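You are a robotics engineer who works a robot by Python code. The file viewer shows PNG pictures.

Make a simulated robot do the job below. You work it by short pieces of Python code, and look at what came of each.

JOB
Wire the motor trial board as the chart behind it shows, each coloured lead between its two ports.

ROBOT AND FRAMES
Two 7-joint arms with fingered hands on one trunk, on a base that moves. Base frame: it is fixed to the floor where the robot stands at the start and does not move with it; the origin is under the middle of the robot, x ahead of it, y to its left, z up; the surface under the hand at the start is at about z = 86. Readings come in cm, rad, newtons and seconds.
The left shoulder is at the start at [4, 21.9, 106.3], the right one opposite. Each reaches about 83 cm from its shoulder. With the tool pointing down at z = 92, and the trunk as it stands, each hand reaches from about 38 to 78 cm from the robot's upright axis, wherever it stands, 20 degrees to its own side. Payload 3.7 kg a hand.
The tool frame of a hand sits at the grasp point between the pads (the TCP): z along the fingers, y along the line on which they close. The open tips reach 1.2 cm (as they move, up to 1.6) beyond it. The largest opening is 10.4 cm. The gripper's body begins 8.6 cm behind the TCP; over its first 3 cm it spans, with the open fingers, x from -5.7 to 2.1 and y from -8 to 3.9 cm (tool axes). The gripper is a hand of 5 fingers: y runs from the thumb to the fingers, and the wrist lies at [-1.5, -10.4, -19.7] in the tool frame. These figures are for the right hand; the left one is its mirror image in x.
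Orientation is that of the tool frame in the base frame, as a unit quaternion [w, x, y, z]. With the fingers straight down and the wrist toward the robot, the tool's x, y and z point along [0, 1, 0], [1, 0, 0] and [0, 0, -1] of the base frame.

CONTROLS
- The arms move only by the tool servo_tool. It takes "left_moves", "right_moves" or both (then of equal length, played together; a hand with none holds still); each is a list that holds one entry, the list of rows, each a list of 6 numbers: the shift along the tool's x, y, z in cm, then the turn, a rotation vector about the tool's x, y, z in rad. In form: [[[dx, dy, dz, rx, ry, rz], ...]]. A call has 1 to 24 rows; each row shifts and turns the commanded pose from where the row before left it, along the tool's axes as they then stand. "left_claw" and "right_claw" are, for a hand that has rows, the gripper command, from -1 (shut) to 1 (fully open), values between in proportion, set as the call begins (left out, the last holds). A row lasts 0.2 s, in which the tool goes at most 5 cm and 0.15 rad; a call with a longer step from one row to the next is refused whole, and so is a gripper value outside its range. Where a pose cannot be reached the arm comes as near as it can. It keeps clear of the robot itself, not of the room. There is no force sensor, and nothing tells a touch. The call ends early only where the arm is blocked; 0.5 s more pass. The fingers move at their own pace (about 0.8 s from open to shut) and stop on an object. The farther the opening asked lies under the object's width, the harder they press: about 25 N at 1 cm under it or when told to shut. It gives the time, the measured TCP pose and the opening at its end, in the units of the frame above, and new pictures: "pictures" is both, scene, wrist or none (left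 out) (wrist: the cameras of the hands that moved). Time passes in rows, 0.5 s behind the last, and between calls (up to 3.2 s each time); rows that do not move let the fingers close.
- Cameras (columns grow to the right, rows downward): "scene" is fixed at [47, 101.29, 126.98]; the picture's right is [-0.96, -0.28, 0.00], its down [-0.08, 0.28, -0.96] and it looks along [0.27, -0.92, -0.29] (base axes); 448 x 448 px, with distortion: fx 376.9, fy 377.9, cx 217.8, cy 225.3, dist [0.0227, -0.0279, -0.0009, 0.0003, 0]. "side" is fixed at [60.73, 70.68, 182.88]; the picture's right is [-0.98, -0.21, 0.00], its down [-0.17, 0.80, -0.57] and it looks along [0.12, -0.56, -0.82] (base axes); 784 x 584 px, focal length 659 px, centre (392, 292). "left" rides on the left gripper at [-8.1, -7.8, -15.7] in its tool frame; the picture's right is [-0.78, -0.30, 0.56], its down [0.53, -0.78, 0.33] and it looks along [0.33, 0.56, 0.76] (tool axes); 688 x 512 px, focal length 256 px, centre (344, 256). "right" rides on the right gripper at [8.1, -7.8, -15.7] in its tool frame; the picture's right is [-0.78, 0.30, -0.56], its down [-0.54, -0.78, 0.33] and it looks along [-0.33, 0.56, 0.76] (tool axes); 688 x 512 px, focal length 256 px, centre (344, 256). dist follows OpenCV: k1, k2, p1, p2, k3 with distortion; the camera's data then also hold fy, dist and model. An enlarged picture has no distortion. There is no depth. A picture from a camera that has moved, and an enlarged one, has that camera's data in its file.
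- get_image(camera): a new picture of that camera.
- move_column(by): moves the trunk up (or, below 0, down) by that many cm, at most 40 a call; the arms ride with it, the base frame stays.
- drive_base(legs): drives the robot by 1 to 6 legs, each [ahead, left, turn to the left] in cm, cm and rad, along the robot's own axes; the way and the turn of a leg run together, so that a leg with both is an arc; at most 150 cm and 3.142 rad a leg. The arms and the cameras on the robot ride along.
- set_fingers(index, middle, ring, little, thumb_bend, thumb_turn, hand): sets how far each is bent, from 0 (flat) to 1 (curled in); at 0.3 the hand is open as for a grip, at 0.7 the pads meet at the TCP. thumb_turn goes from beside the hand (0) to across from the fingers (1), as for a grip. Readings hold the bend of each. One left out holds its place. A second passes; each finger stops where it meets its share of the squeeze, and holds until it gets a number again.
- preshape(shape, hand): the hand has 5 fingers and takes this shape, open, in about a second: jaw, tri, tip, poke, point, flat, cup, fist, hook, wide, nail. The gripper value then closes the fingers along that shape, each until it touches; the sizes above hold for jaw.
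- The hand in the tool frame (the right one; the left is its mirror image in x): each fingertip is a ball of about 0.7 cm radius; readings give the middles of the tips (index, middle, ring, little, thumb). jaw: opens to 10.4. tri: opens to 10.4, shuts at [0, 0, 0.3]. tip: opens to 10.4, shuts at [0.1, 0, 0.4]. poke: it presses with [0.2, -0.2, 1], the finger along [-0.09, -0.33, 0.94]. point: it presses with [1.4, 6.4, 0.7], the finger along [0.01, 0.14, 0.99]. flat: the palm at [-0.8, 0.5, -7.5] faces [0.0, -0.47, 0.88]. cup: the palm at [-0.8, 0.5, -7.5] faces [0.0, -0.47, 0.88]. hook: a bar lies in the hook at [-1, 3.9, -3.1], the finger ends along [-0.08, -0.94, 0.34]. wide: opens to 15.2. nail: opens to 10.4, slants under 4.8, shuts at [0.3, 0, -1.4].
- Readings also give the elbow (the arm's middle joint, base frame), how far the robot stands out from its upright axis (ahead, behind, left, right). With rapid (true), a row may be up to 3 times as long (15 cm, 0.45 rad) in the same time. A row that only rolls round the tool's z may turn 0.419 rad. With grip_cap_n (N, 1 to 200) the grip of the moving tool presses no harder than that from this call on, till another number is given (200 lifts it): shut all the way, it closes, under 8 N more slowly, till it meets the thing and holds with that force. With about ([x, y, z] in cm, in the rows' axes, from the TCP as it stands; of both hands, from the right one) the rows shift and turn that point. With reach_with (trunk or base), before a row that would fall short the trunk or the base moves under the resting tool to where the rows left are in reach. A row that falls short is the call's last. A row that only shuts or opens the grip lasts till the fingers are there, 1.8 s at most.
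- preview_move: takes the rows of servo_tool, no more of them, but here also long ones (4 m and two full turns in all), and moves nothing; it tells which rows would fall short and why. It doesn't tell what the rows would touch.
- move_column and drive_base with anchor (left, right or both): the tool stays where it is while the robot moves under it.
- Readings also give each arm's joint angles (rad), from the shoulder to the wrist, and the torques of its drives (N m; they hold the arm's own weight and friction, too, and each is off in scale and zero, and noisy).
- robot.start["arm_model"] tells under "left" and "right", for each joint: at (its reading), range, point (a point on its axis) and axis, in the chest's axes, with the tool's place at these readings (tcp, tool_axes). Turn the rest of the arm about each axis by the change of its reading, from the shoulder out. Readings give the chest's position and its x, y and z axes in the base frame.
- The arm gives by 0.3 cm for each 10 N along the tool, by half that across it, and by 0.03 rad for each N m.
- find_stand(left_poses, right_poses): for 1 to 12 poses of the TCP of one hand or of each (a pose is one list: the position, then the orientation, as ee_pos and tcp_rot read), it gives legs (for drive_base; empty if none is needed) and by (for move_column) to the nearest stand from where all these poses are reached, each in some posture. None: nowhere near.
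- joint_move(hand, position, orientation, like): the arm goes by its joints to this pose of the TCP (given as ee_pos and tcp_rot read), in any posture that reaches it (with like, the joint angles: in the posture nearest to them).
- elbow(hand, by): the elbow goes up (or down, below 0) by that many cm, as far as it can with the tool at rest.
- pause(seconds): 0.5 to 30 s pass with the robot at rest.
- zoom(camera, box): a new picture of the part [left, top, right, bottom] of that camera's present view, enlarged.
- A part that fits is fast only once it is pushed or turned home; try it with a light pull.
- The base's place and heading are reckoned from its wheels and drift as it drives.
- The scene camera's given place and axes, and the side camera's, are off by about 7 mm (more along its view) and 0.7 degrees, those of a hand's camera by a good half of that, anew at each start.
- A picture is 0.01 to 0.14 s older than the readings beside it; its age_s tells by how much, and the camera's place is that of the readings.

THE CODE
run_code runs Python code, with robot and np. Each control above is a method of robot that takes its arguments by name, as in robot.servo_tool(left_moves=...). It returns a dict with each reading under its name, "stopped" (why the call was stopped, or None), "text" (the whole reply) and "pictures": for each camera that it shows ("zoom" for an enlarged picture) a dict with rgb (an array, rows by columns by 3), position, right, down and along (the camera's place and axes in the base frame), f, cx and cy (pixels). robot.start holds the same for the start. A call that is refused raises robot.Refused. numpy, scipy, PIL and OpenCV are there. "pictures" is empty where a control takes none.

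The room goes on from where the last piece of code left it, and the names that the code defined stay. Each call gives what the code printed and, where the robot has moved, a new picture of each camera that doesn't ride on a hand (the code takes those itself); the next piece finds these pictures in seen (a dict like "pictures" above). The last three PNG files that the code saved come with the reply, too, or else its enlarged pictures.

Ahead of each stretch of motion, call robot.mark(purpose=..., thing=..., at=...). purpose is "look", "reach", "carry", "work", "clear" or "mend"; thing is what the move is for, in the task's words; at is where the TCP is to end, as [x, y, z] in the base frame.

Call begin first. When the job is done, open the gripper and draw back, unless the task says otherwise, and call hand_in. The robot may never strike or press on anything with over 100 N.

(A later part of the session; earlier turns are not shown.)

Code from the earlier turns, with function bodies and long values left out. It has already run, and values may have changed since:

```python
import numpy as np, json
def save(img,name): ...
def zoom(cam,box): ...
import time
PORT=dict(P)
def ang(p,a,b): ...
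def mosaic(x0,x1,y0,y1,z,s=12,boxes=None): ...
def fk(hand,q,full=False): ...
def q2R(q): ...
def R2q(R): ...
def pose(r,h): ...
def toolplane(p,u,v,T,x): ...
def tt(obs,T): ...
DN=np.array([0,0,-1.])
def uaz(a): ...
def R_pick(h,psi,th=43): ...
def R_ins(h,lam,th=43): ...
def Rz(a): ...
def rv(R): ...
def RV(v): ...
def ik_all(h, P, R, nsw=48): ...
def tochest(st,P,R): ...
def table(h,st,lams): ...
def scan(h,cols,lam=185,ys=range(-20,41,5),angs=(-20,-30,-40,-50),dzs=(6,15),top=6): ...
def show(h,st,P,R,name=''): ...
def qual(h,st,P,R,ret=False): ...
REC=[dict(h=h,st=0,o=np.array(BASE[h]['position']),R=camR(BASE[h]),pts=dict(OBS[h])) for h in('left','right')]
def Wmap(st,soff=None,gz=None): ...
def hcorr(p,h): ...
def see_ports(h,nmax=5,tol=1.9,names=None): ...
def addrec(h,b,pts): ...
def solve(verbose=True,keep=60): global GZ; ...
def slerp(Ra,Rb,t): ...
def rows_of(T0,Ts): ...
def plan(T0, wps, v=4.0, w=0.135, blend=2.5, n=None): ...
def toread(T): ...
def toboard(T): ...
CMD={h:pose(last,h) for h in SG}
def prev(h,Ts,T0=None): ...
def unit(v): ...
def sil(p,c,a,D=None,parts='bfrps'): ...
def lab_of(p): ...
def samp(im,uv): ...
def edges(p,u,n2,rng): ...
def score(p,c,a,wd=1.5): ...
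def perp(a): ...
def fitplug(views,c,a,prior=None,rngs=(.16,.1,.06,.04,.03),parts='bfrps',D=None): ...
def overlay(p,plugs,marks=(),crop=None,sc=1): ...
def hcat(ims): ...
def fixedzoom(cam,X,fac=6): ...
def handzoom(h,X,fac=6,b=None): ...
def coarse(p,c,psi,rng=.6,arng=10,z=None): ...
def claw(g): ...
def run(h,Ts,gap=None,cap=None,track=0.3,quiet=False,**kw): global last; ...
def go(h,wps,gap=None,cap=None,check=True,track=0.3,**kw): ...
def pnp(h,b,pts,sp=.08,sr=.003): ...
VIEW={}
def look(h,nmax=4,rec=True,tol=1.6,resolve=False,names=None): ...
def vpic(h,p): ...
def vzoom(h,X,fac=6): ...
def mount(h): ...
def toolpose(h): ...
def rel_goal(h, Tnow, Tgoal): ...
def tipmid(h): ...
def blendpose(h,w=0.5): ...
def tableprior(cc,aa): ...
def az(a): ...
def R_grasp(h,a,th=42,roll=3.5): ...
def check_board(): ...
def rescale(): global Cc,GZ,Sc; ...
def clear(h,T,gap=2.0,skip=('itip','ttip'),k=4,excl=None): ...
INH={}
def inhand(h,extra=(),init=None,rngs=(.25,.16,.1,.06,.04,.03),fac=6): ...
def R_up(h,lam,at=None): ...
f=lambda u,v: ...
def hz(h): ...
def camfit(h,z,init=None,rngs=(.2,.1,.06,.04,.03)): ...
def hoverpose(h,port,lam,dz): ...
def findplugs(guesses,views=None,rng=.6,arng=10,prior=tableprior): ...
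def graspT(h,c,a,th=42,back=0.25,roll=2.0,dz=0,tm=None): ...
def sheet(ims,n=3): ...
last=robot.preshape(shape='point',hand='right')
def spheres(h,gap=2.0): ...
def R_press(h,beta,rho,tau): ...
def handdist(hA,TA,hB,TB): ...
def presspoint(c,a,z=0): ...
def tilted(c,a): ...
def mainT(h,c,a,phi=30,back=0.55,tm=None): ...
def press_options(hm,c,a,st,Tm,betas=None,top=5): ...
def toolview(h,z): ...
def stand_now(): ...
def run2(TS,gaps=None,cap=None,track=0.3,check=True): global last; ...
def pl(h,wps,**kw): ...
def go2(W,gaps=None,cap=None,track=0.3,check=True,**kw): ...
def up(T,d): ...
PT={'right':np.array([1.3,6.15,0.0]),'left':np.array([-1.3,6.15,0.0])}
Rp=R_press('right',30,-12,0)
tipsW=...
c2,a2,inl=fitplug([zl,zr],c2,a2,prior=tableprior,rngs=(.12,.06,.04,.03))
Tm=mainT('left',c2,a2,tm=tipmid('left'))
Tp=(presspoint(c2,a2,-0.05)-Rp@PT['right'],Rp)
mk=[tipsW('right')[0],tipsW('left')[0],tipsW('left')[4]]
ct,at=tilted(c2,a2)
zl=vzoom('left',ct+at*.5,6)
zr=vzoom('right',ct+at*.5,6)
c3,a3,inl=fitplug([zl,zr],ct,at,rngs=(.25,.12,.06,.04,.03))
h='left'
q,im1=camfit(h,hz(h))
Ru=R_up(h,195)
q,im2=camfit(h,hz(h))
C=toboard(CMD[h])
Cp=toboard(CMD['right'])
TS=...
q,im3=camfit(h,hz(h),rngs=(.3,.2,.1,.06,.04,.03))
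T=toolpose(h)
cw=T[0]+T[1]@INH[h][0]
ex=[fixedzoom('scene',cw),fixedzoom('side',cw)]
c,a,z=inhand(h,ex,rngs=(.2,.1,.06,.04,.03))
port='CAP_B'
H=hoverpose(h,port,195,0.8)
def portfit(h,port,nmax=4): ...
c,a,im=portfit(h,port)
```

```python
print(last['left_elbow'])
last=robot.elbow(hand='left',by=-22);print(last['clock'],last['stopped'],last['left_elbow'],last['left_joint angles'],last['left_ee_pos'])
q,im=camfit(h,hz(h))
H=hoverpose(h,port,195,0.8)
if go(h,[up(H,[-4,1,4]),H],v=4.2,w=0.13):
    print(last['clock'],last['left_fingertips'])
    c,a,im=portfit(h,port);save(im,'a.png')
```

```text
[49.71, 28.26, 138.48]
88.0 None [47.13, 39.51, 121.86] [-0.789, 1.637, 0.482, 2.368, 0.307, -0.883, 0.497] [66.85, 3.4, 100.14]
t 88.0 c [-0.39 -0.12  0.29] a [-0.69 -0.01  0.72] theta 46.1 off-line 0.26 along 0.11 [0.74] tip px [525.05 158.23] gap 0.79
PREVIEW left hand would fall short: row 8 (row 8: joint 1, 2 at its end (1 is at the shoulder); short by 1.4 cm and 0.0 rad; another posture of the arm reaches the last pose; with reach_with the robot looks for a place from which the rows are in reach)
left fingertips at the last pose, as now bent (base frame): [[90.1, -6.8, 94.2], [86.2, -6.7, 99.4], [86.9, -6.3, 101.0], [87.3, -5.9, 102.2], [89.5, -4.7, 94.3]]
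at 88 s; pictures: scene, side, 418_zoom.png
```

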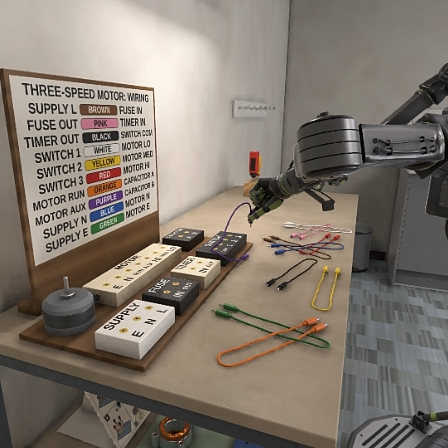

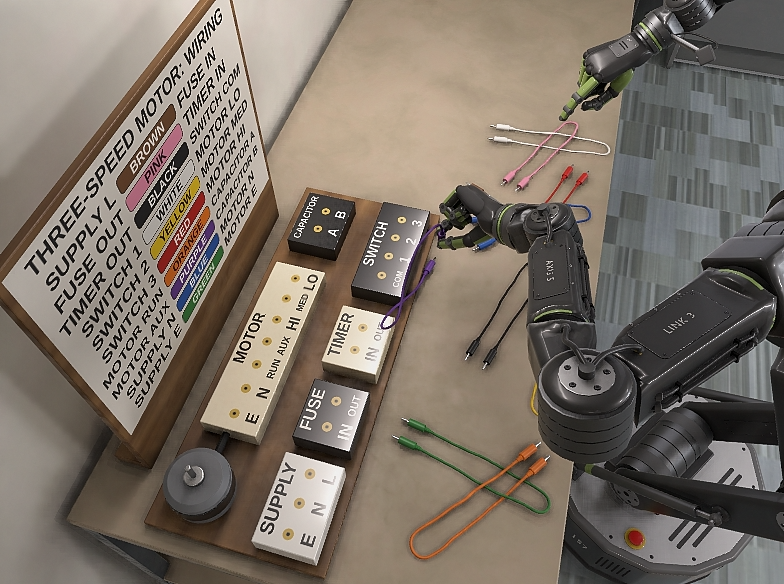

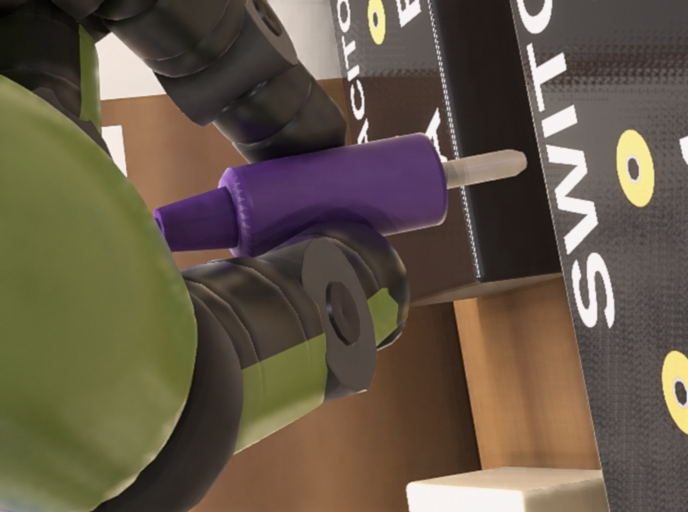

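```python
last=robot.elbow(hand='left',by=-13);print(last['clock'],last['stopped'],last['left_elbow'],last['left_joint angles'],last['left_ee_pos'])
if go(h,[up(H,[-4,1,4]),H],v=4.2,w=0.13):
    print(last['clock'],last['left_fingertips'])
    c,a,im=portfit(h,port);save(im,'a.png')
```

```text
88.9 None [47.17, 39.64, 121.63] [-0.965, 1.621, 0.665, 2.368, 0.311, -0.887, 0.478] [66.86, 3.41, 100.17]
PREVIEW left hand would fall short: row 8 (row 8: joint 1, 2 at its end (1 is at the shoulder); short by 1.4 cm and 0.0 rad; another posture of the arm reaches the last pose; with reach_with the robot looks for a place from which the rows are in reach)
left fingertips at the last pose, as now bent (base frame): [[90.1, -6.8, 94.2], [86.2, -6.7, 99.4], [86.9, -6.3, 101.0], [87.3, -5.9, 102.2], [89.5, -4.7, 94.3]]
at 89 s; pictures: scene, side
```

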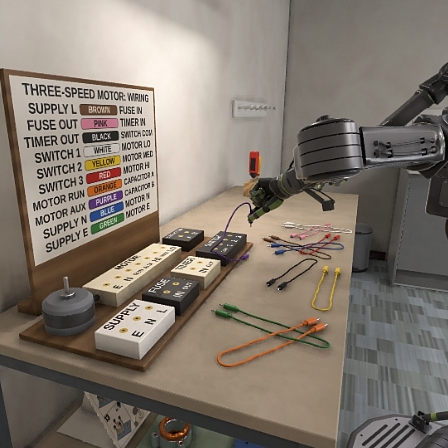

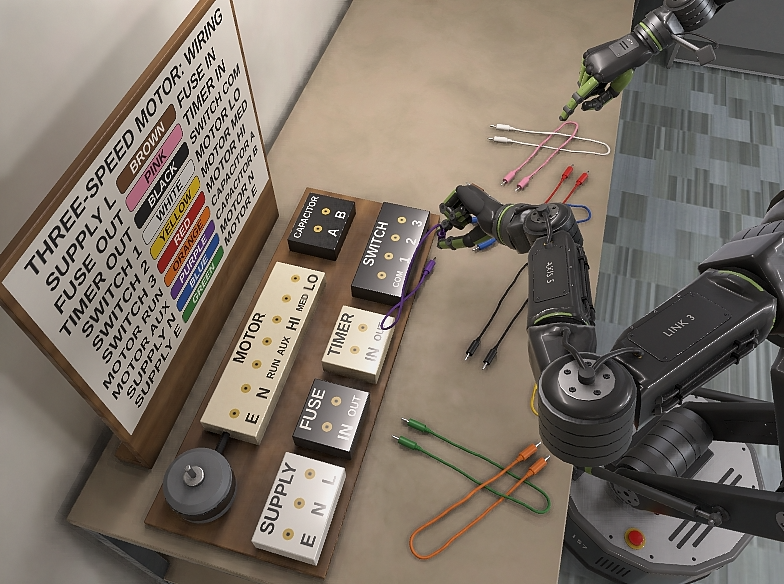

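```python
C=toboard(CMD[h]);res=[]
t0=time.time()
for d in [(0,3,0),(0,6,0),(-3,3,0),(-3,6,-2),(0,6,-3),(0,0,-3),(3,6,-2),(6,8,-2),(-5,0,-2),(0,10,-2),(10,10,-2),(-4,0,0)]:
    for dl in (0,):
        Ts=pl(h,[up(C,d),up(H,[-4,1,4]),H],v=4.2,w=0.13);t=prev(h,Ts);print(d,len(Ts),t.split('\n')[0][:110])
for lam in(180,210,225):
    H2=hoverpose(h,port,lam,0.8);Ts=pl(h,[up(H2,[-4,1,4]),H2],v=4.2,w=0.13);print(lam,prev(h,Ts).split('\n')[0][:110])
print(time.time()-t0)
```

```text
(0, 3, 0) 9 every row is in reach
(0, 6, 0) 10 left hand would fall short: row 10 (row 10: joint 1, 2 at its end (1 is at the shoulder); short by 1.3 cm and 
(-3, 3, 0) 10 every row is in reach
(-3, 6, -2) 11 left hand would fall short: row 11 (row 11: joint 1, 2 at its end (1 is at the shoulder); short by 1.3 cm and 
(0, 6, -3) 10 every row is in reach
(0, 0, -3) 9 left hand would fall short: row 9 (row 9: joint 1, 2 at its end (1 is at the shoulder); short by 1.3 cm and 0.
(3, 6, -2) 10 left hand would fall short: row 10 (row 10: joint 1, 2 at its end (1 is at the shoulder); short by 1.3 cm and 
(6, 8, -2) 10 left hand would fall short: row 10 (row 10: joint 1, 2 at its end (1 is at the shoulder); short by 1.4 cm and 
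(-5, 0, -2) 10 left hand would fall short: row 10 (row 10: joint 1, 2 at its end (1 is at the shoulder); short by 1.4 cm and 
(0, 10, -2) 12 left hand would fall short: row 12 (row 12: joint 1, 2 at its end (1 is at the shoulder); short by 1.3 cm and 
(10, 10, -2) 11 left hand would fall short: row 11 (row 11: joint 1, 2 at its end (1 is at the shoulder); short by 1.4 cm and 
(-4, 0, 0) 10 left hand would fall short: row 10 (row 10: joint 1, 2 at its end (1 is at the shoulder); short by 1.3 cm and 
180 left hand would fall short: row 7 (row 7: joint 1 at its end (1 is at the shoulder); short by 2.4 cm and 0.017
210 left hand would fall short: row 7, 8 (row 7: joint 1, 2 at its end (1 is at the shoulder); short by 1.2 cm and
225 left hand would fall short: row 7, 8 (row 7: joint 1, 2 at its end (1 is at the shoulder); short by 3.7 cm and
5.292681694030762
at 89 s; pictures: scene, side
```

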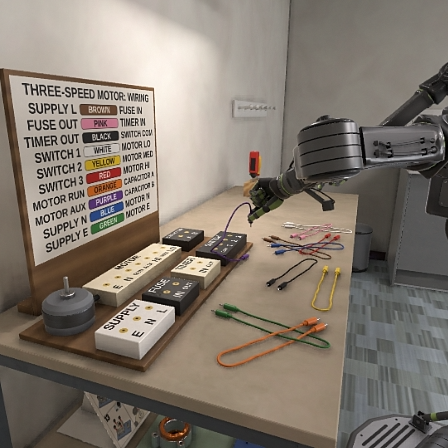

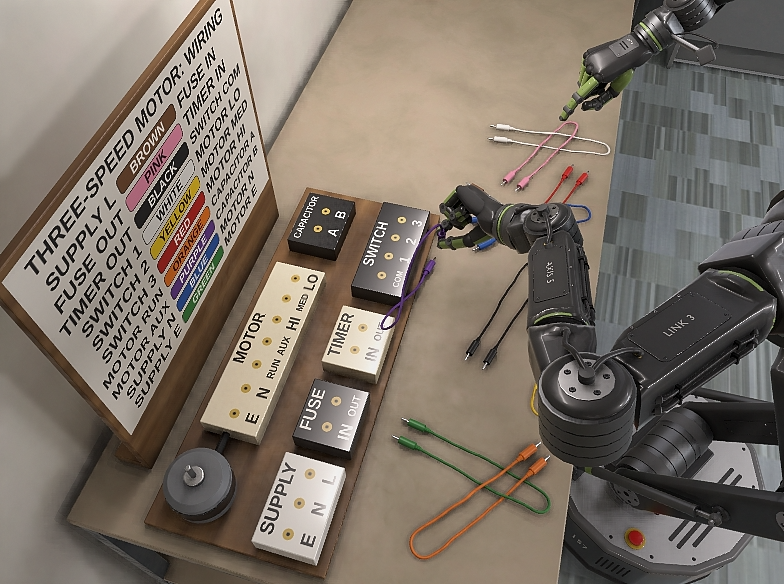

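```python
robot.mark(purpose='mend',thing='purple lead to CAPACITOR B',at=(C[0]+[0,5,-1]).tolist())
go(h,[up(C,[0,5,-1])],v=2.6);print(last['left_elbow'])
if last['left_elbow'][2]>110:
    last=robot.elbow(hand='left',by=-14);print(last['clock'],last['stopped'],last['left_elbow'],last['left_joint angles'])
robot.mark(purpose='carry',thing='purple lead to CAPACITOR B',at=H[0].tolist())
if last['left_joint angles'][1]<1.45 and go(h,[up(H,[-4,1,4]),H],v=4.2,w=0.13):
    print(last['clock'],last['left_fingertips'])
    c,a,im=portfit(h,port);save(im,'a.png')
```

```text
at [66.81  8.49 99.31] err [-0.    0.06  0.15] [-0.21 -0.02 -0.03] gap 0.79 q [-0.813, 1.286, 0.595, 2.37, 0.447, -0.812, 0.063] chest z 121.3
[40.42, 43.54, 114.79]
91.8 None [36.29, 38.56, 100.92] [-0.321, 0.841, 0.419, 2.372, 0.623, -1.096, -0.503]
at [89.69 -6.02 94.55] err [-0.06 -0.12  0.02] [ 0.02  0.1  -0.08] gap 0.78 q [0.764, 0.611, -0.354, 1.222, 0.552, -0.895, -0.82] chest z 121.02
94.3 [[-0.35, 0.9, 0.39], [0.88, -0.23, -5.84], [2.5, -0.4, -6.58], [3.72, -0.63, -7.06], [-0.43, -1.18, 0.21]]
look left 3 shift [-0.08 -0.16  0.01] [0.03 0.03 0.04] rms 0.66
in hand (array([-0.45,  0.01,  0.56]), array([-0.75,  0.01,  0.66])) [0.36 0.7  0.41] tip-port [-0.21 -0.38  0.45] axis [-0.08 -0.03 -1.  ]
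at 95 s; pictures: scene, side, a.png
```

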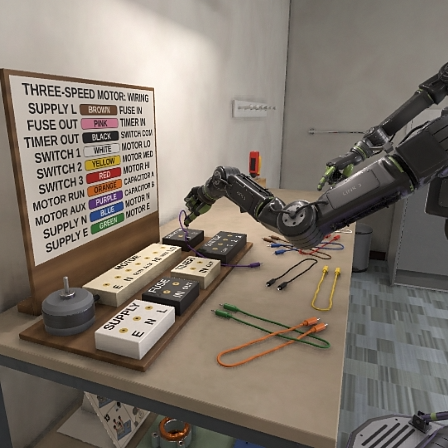

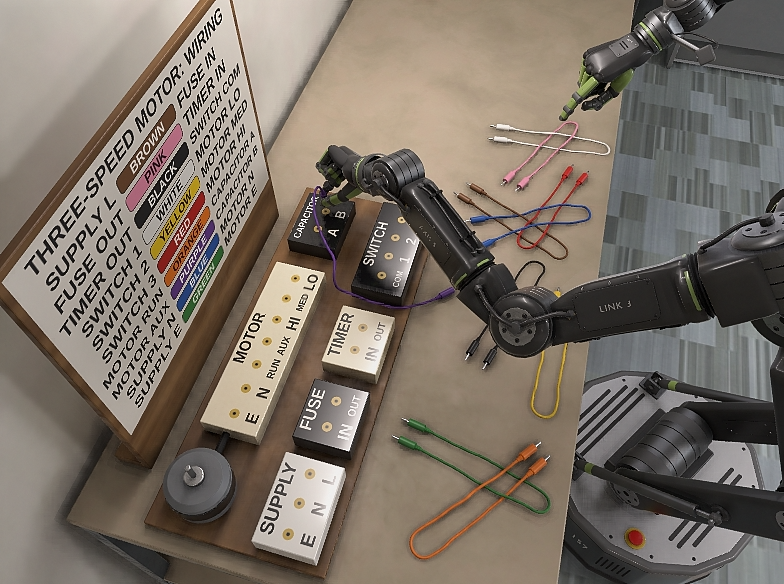

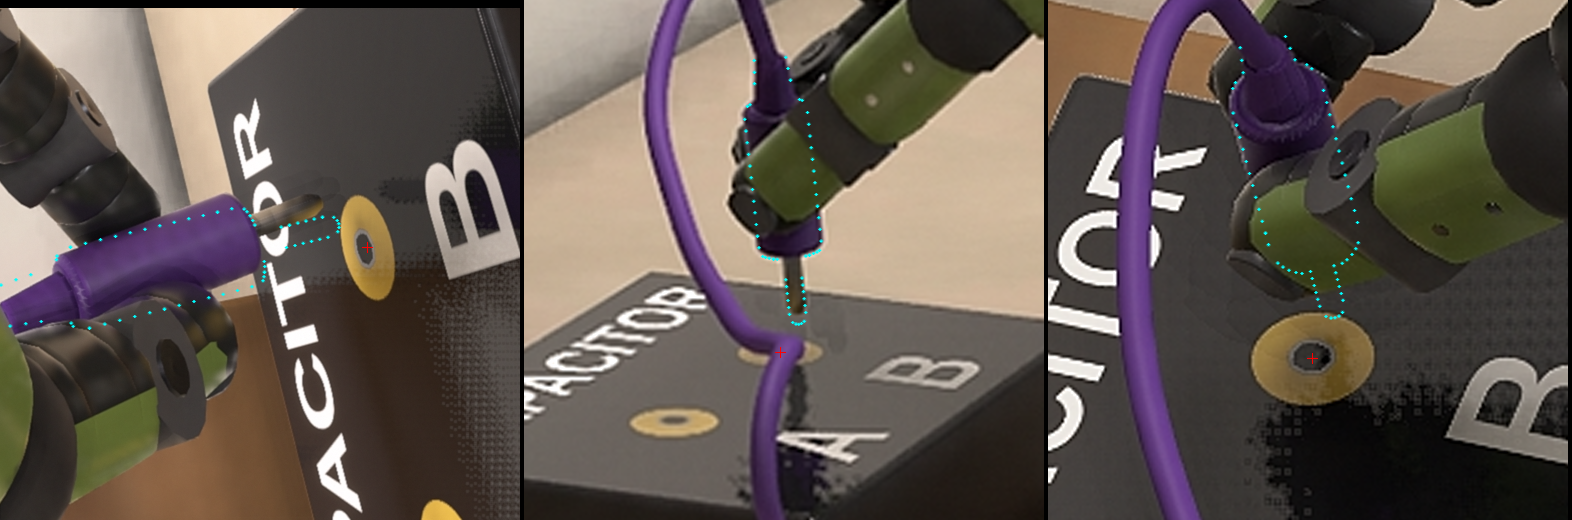

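```python
def score_fast(p,U,N2,wd):
    pr=samp(lab_of(p),np.concatenate([U-wd*N2,U+wd*N2],1));n=U.shape[1]
    return np.sqrt(np.linalg.norm((pr[:,n:]-pr[:,:n])*[0.8,1.3,1.3],axis=-1)).mean(1)
def coarse2(p,c,a,rng=.6,arng=16,astep=2.5,step=.06):
    # search shifts in the picture's plane and turns about the line of sight
    v=unit(c-p['position']);dist=(c-p['position'])@p['along'];sc=p['f']/dist;best=(-1,)
    g=np.arange(-rng,rng+1e-6,step);S=np.stack(np.meshgrid(g,g),-1).reshape(-1,2)
    for da in np.arange(-arng,arng+.1,astep):
        aa=RV(v*np.radians(da))@a;u,n2,K=sil(p,c,aa)
        s=score_fast(p,u[None]+S[:,None]*sc,np.broadcast_to(n2,(len(S),)+n2.shape),max(1.5,.06*sc));i=np.argmax(s)
        if s[i]>best[0]: best=(s[i],c+S[i,0]*p['right']+S[i,1]*p['down'],aa)
    return best[1:]
def portfit(h,port,nmax=4,relook=True,use=('scene','side')):
    if relook: look(h,nmax,tol=1.2)
    T=toolpose(h);cw=T[0]+T[1]@INH[h][0];mid=(cw+PORT[port])/2
    ex=[fixedzoom(k,mid) for k in use]
    ct,at=INH[h];z=vzoom(h,cw+T[1]@at*1.0,5.5);ym=tipmid(h)[1]
    pr=lambda cc,aa:[((T[1].T@(cc-T[0]))[1]-ym)/0.2,(T[1].T@aa)[1]/0.2]
    c,a=coarse2(z,cw,T[1]@at)
    c,a,inl=fitplug([z]+ex,c,a,prior=pr,rngs=(.14,.1,.06,.04,.03))
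    INH[h]=(T[1].T@(c-T[0]),T[1].T@a);d=INH[h][0]-tipmid(h);at=INH[h][1]
    print('in hand',INH[h][0],at,'off',d-(d@at)*at,'along %.2f'%(d@at),inl,'\n tip-port',c+2.75*a-PORT[port],'axis',a)
    return c,a,hcat([overlay(p,[(c,a)],[PORT[port]],crop=(mid,260),sc=s) for p,s in zip([z]+ex,(1,3,2.5))])
c,a,im=portfit(h,port,relook=False);save(im,'a.png')
```

```text
in hand [-0.43  0.09  0.55] [-0.73  0.13  0.67] off [0.12 0.2  0.1 ] along 0.22 [0.64 0.79 0.48] 
 tip-port [-0.04 -0.76  0.5 ] axis [-0.03 -0.14 -0.99]
at 95 s; pictures: a.png
```

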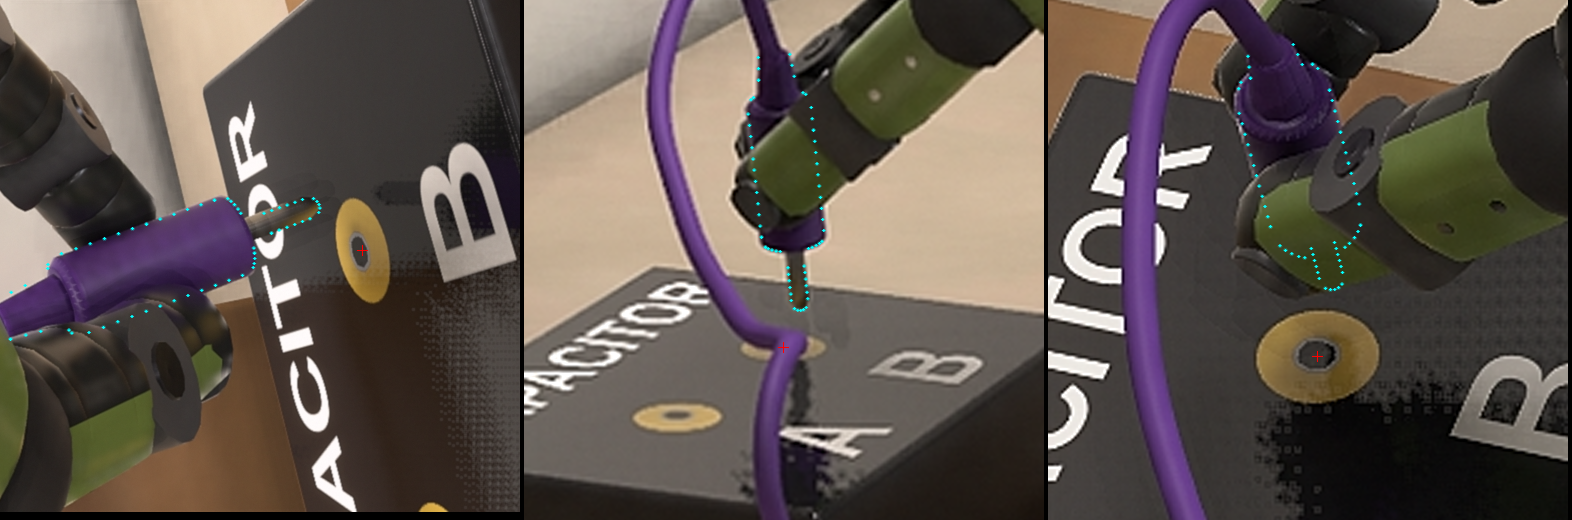

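```python
def aligned(h,port,c,a,dz,gain=1.0):
    C=toboard(CMD[h]);T=toolpose(h);x=np.cross(a,DN);dR=RV(x/max(np.linalg.norm(x),1e-9)*np.arcsin(min(1,np.linalg.norm(x)))*gain)
    tip=c+2.75*a;Pn=PORT[port]+[0,0,dz]-dR@(tip-T[0])
    return C[0]+Pn-T[0],dR@C[1]
robot.mark(purpose='work',thing='purple plug into CAPACITOR B',at=(PORT[port]+[0,0,2]).tolist())
go(h,[aligned(h,port,c,a,0.22)],n=2,track=0,check=False);print(last['left_fingertips'])
c,a,im=portfit(h,port);save(im,'a.png')
```

```text
at [89.65 -5.83 94.21] err [-0.01 -0.16 -0.08] [ 0.19 -0.    0.04] gap 0.73 q [0.794, 0.599, -0.417, 1.22, 0.442, -0.96, -0.819] chest z 121.02
[[-0.06, 0.94, 0.46], [0.88, -0.23, -5.84], [2.5, -0.4, -6.58], [3.72, -0.63, -7.06], [-0.23, -1.19, 0.4]]
look left 3 shift [-0.13 -0.2   0.1 ] [0.25 0.03 0.04] rms 1.05
in hand [-0.37  0.06  0.56] [-0.74  0.08  0.66] off [-0.02  0.16 -0.05] along 0.27 [0.72 0.7  0.62] 
 tip-port [0.   0.16 0.34] axis [-0.02  0.04 -1.  ]
at 96 s; pictures: scene, side, a.png
```

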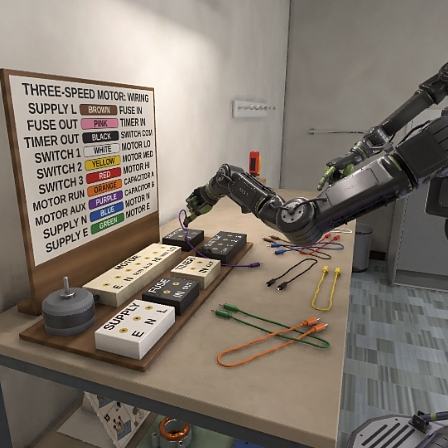

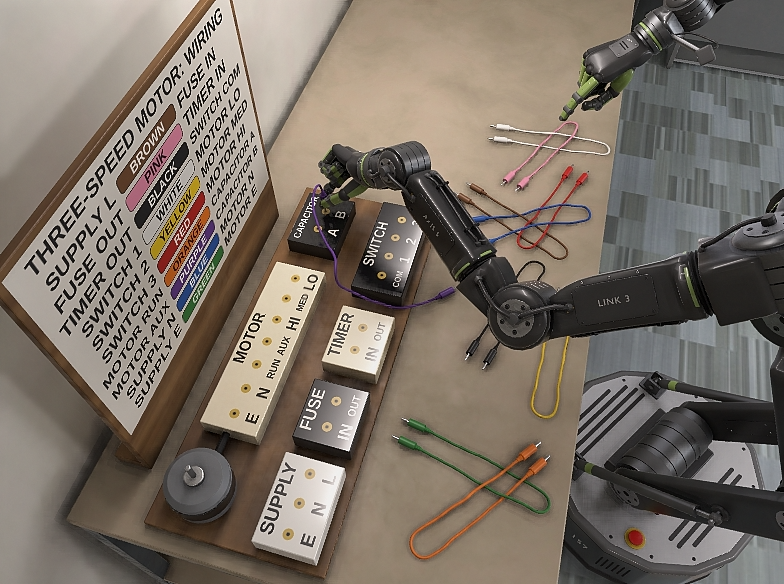

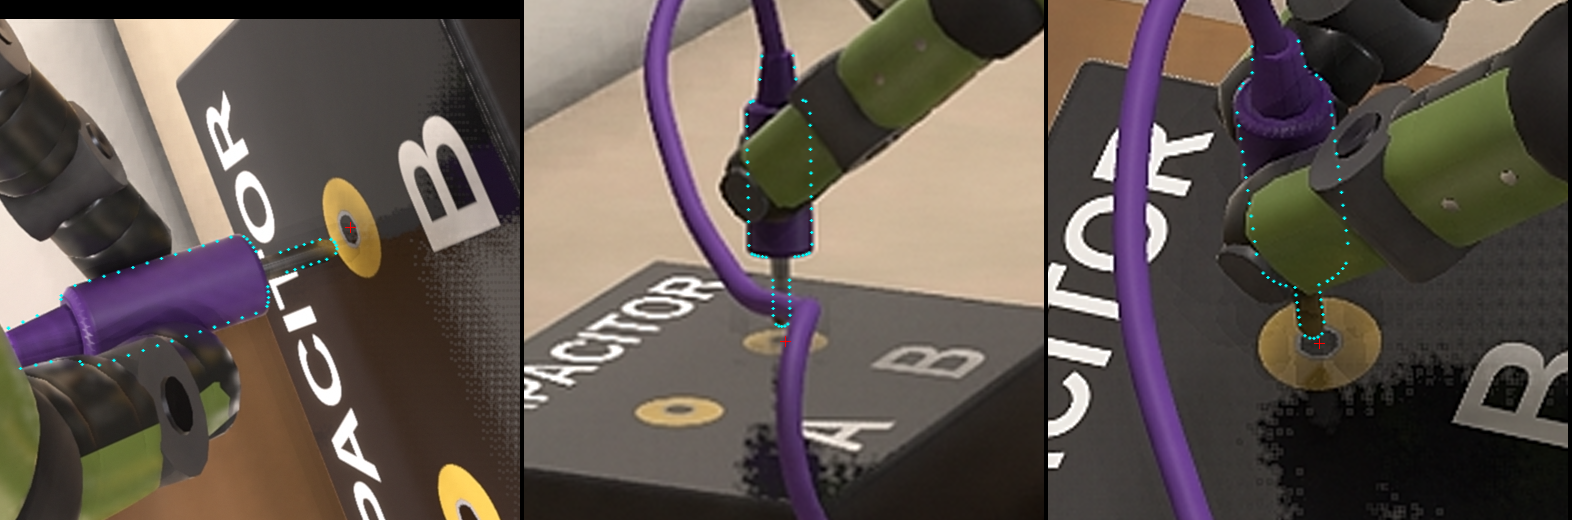

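```python
A=aligned(h,port,c,a,0.2,gain=0.5)
run(h,[toread(A),toread(up(A,-0.4)),toread(up(A,-0.8))],track=0);print(last['left_fingertips'])
T=toolpose(h);c,a,im=portfit(h,port);save(im,'a.png')
```

```text
at [89.51 -5.87 93.55] err [-0.12 -0.11  0.2 ] [-0.13 -0.06  0.05] gap 0.81 q [0.775, 0.597, -0.408, 1.215, 0.44, -0.92, -0.81] chest z 121.16
[[-0.09, 0.87, 0.46], [0.88, -0.23, -5.84], [2.5, -0.4, -6.58], [3.72, -0.63, -7.06], [0.06, -1.21, 0.1]]
look left 3 shift [-0.09 -0.15  0.06] [0.3  0.03 0.09] rms 0.89
in hand [-0.13  0.05  0.44] [-0.74 -0.07  0.67] off [0.02 0.23 0.04] along 0.17 [0.74 0.66 0.7 ] 
 tip-port [-0.02  0.32 -0.02] axis [-0.05  0.17 -0.98]
at 97 s; pictures: scene, side, a.png
```

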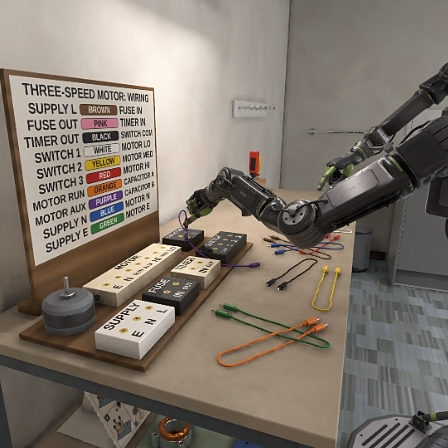

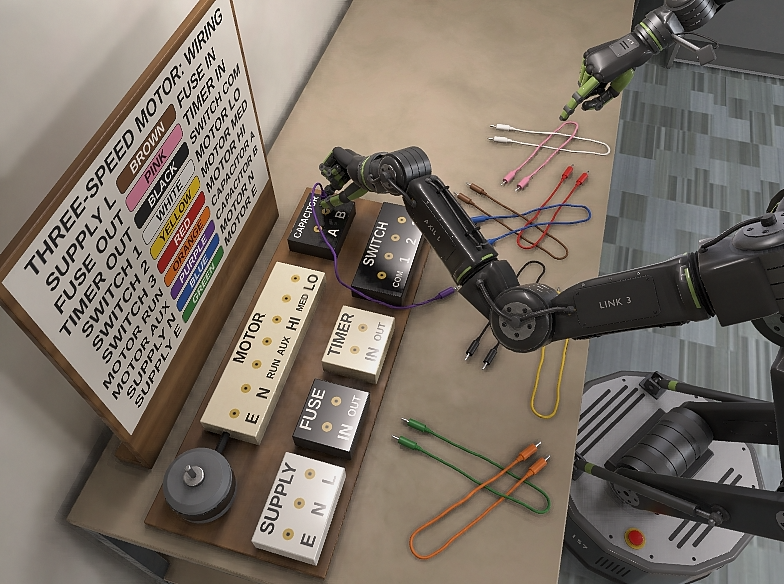

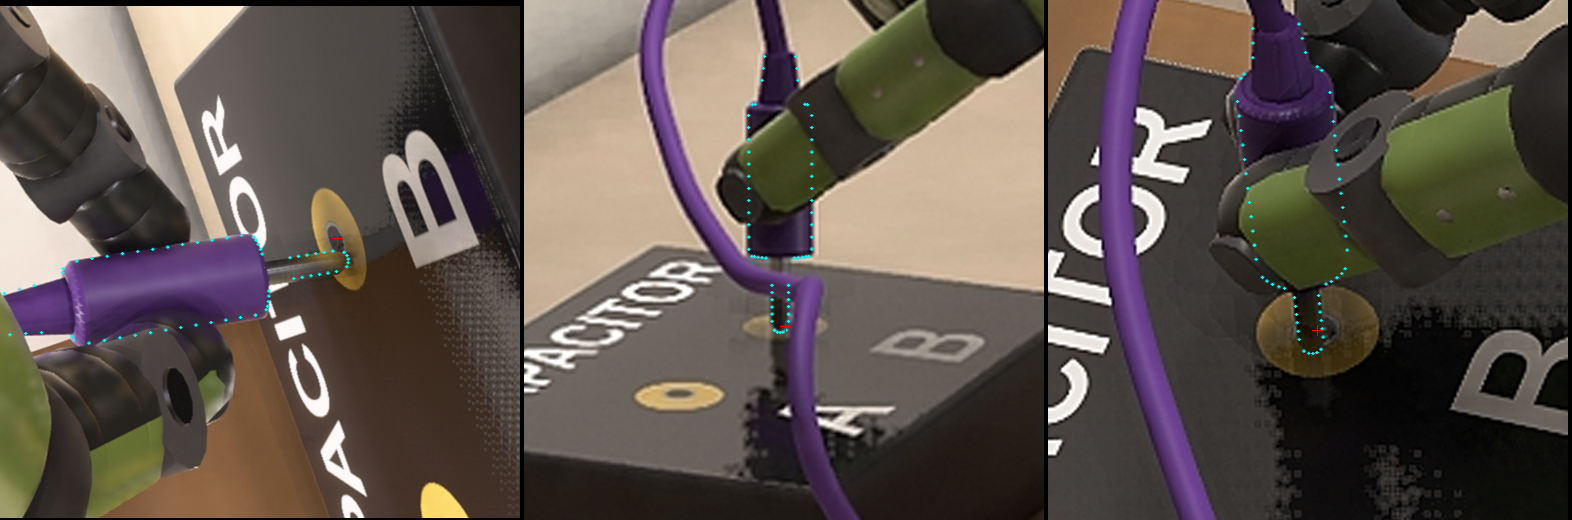

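```python
robot.mark(purpose='mend',thing='purple plug into CAPACITOR B',at=(PORT[port]+[0,0,2]).tolist())
C=toboard(CMD[h]);run(h,[toread(up(C,0.45)),toread(up(C,[0,-0.1,0.7]))],track=0);print(last['left_fingertips'])
c,a,im=portfit(h,port);save(im,'a.png')
```

```text
at [89.59 -6.03 94.05] err [-0.04 -0.17  0.  ] [-0.12  0.21 -0.04] gap 0.68 q [0.785, 0.595, -0.41, 1.218, 0.443, -0.937, -0.812] chest z 121.06
[[-0.2, 0.81, 0.4], [0.88, -0.23, -5.84], [2.5, -0.4, -6.58], [3.72, -0.63, -7.06], [-0.12, -1.21, 0.19]]
look left 3 shift [ 0.01 -0.22  0.07] [0.35 0.01 0.  ] rms 1.08
in hand [-0.27  0.    0.51] [-0.76  0.04  0.65] off [0.07 0.19 0.06] along 0.24 [0.72 0.79 0.69] 
 tip-port [-0.04 -0.03  0.2 ] axis [-0.05  0.05 -1.  ]
at 98 s; pictures: scene, side, a.png
```

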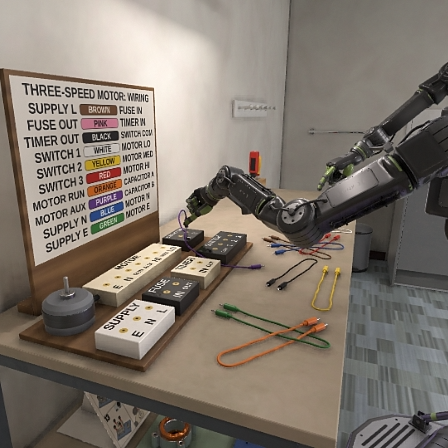

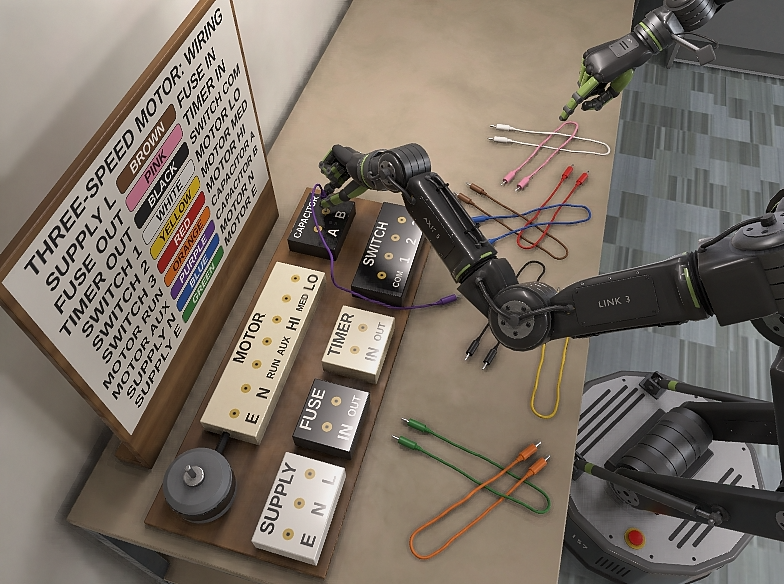

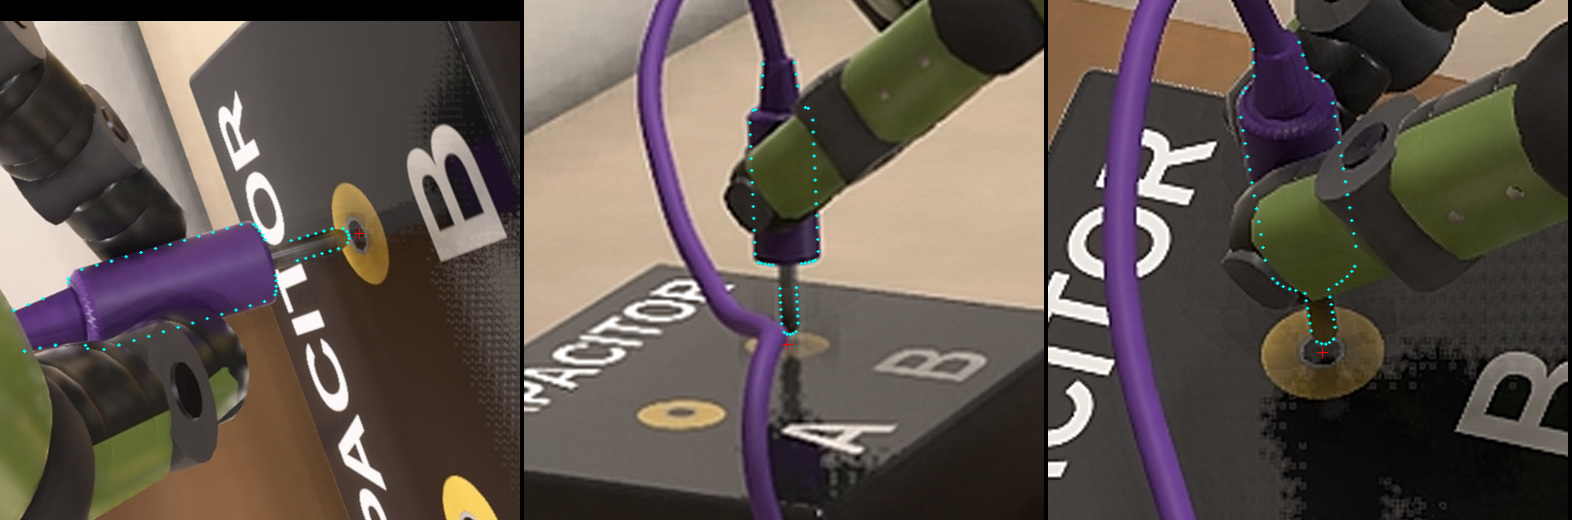

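```python
robot.mark(purpose='work',thing='purple plug into CAPACITOR B',at=(PORT[port]+[0,0,2]).tolist())
C=toboard(CMD[h]);run(h,[toread(up(C,[0.02,0.01,-0.3])),toread(up(C,[0.02,0.01,-0.65]))],track=0);print(last['left_fingertips'])
c,a,im=portfit(h,port);save(im,'a.png')
```

```text
at [89.6  -5.83 93.37] err [-0.05  0.02 -0.03] [-0.16  0.2   0.06] gap 0.75 q [0.777, 0.593, -0.412, 1.21, 0.438, -0.92, -0.81] chest z 121.07
[[-0.11, 0.93, 0.33], [0.88, -0.23, -5.84], [2.5, -0.4, -6.58], [3.72, -0.63, -7.06], [-0.09, -1.23, 0.22]]
look left 3 shift [ 0.14 -0.17  0.04] [ 0.26 -0.06  0.09] rms 0.95
in hand [-0.23  0.01  0.49] [-0.74  0.04  0.67] off [0.05 0.15 0.05] along 0.25 [0.7  0.64 0.59] 
 tip-port [ 0.02 -0.02 -0.37] axis [-0.02  0.06 -1.  ]
at 99 s; pictures: scene, side, a.png
```

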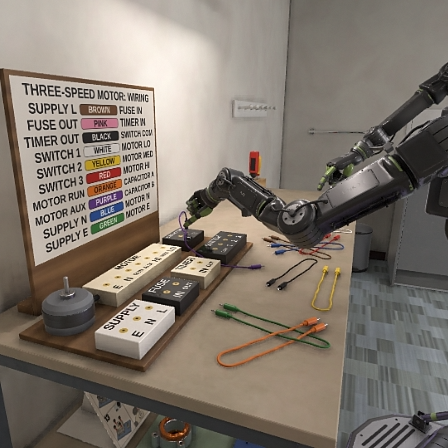

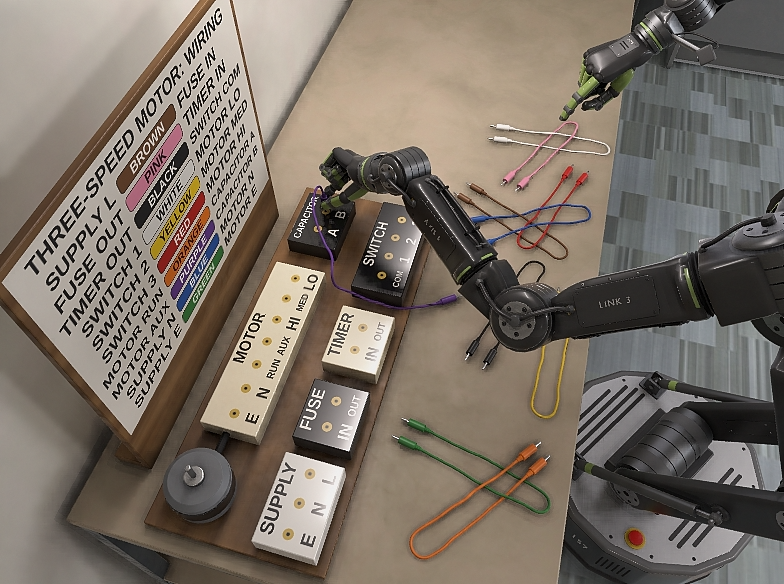

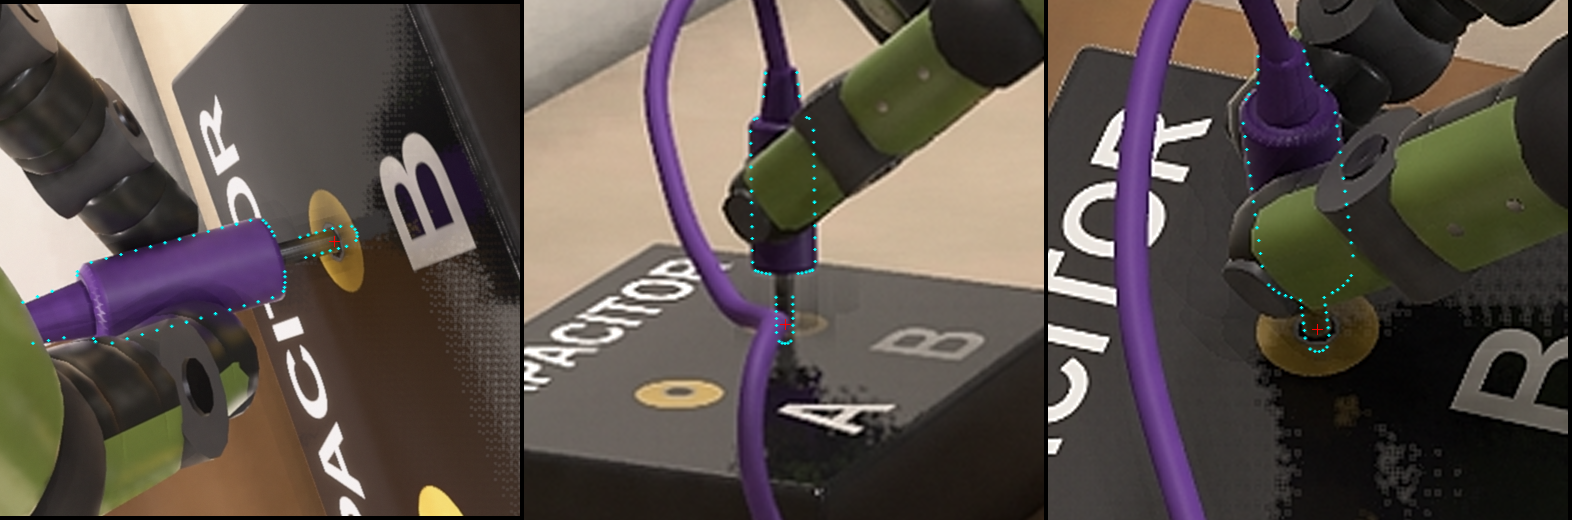

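```python
def overhole(h,port,c,a):   # sideways shift that puts the grip right over the hole
    T=toolpose(h);g=T[0]+T[1]@tipmid(h);p=c+((g-c)@a)*a;d=PORT[port]-p;d[2]=0;return d
d=overhole(h,port,c,a);rem=(c+1.35*a-PORT[port])[2];print(d,rem)
C=toboard(CMD[h]);run(h,[toread(up(C,d*f+[0,0,-(rem+0.45)*g])) for f,g in((.7,.3),(1,.6),(1,.85),(1,1))],track=0);print(last['left_fingertips'],last['left_joint torques'])
c,a,im=portfit(h,port);save(im,'a.png');print('gap under body',(c+1.35*a-PORT[port])[2])
```

```text
[-0.09  0.21  0.  ] 1.0316582966416945
at [89.54 -5.87 92.63] err [-0.02 -0.23  0.72] [-0.41 -0.35 -0.1 ] gap 0.83 q [0.757, 0.592, -0.41, 1.203, 0.433, -0.885, -0.806] chest z 121.16
[[-0.42, 0.84, 0.34], [0.88, -0.23, -5.84], [2.5, -0.4, -6.58], [3.72, -0.63, -7.06], [0.07, -1.18, 0.2]] [9.97, 3.72, 2.32, 0.3, 0.43, -0.7, 0.2]
look left 3 shift [-0.03 -0.13 -0.77] [3.84 0.91 0.34] rms 7.26
in hand [ 0.41 -0.15  0.12] [-0.75  0.11  0.65] off [0.18 0.07 0.2 ] along -0.53 [0.44 0.46 0.61] 
 tip-port [ 0.03  0.11 -1.21] axis [-0.03  0.05 -1.  ]
gap under body 0.18339028151875425
at 102 s; pictures: scene, side, a.png
```

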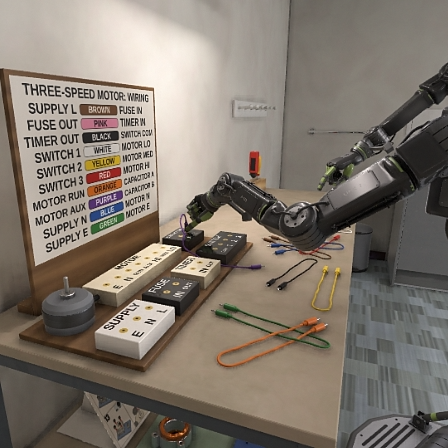

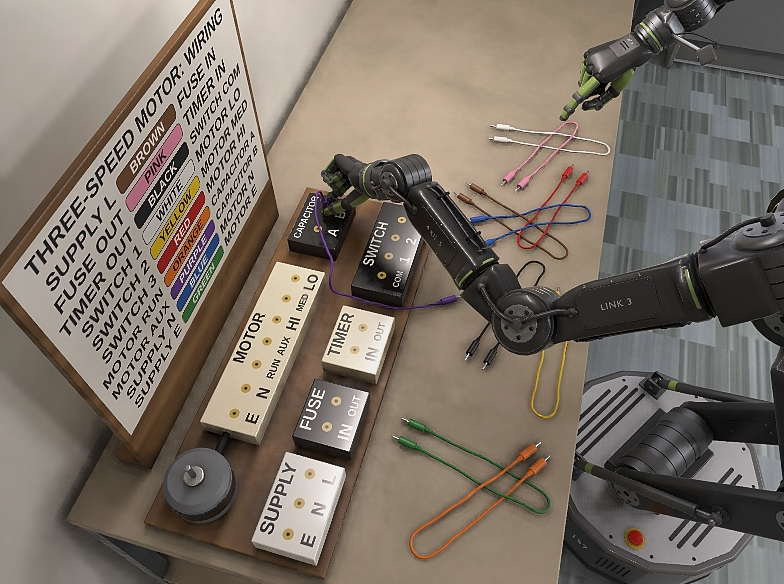

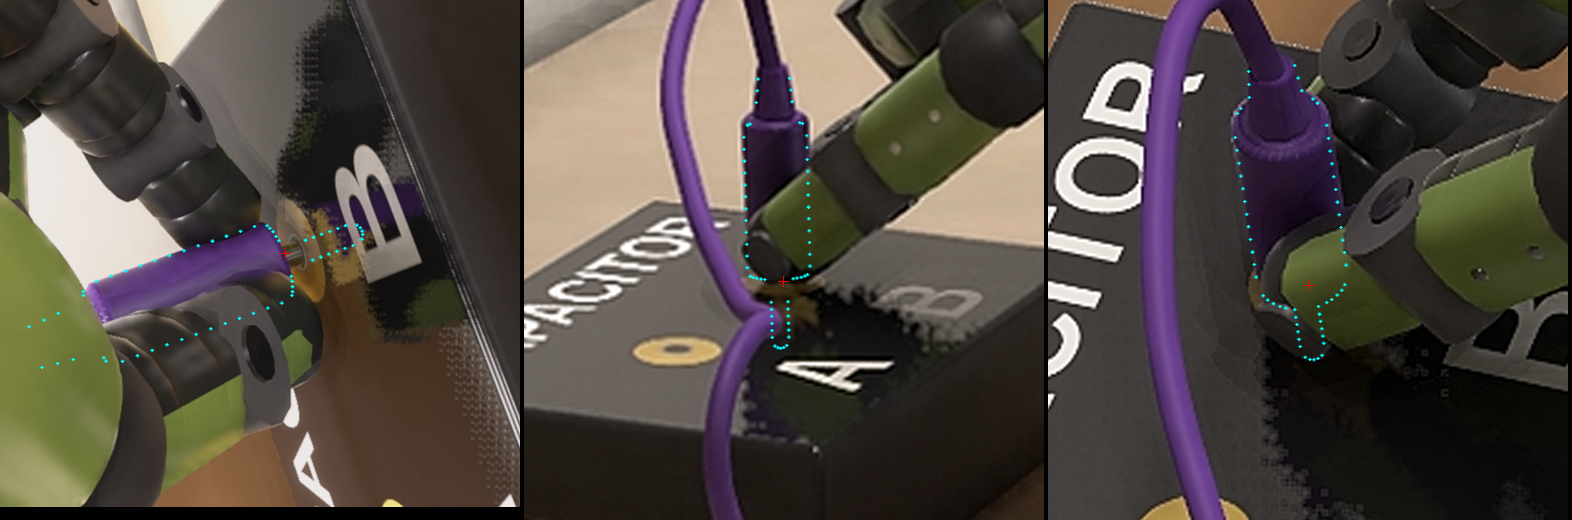

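```python
REC[:]=REC[:-1]
b=robot.get_image(camera='left');print(b.get('left_ee_pos'),b.get('clock'),b['pictures']['left']['position'],VIEW['left']['b']['position'])
z=zoom('left',[330,255,416,319]);zc=fixedzoom('scene',PORT[port]+[0,0,1]);zs=fixedzoom('side',PORT[port])
save(z['rgb'],'a.png');save(hcat([overlay(zc,[],[PORT[port]],crop=(PORT[port]+[0,0,1],330),sc=4),overlay(zs,[],[PORT[port]],crop=(PORT[port]+[0,0,1],330),sc=3)]),'b.png')
```

```text
None None [70.98 -3.43 97.24] [71.05 -3.38 97.54]
at 102 s; pictures: a.png, b.png
```

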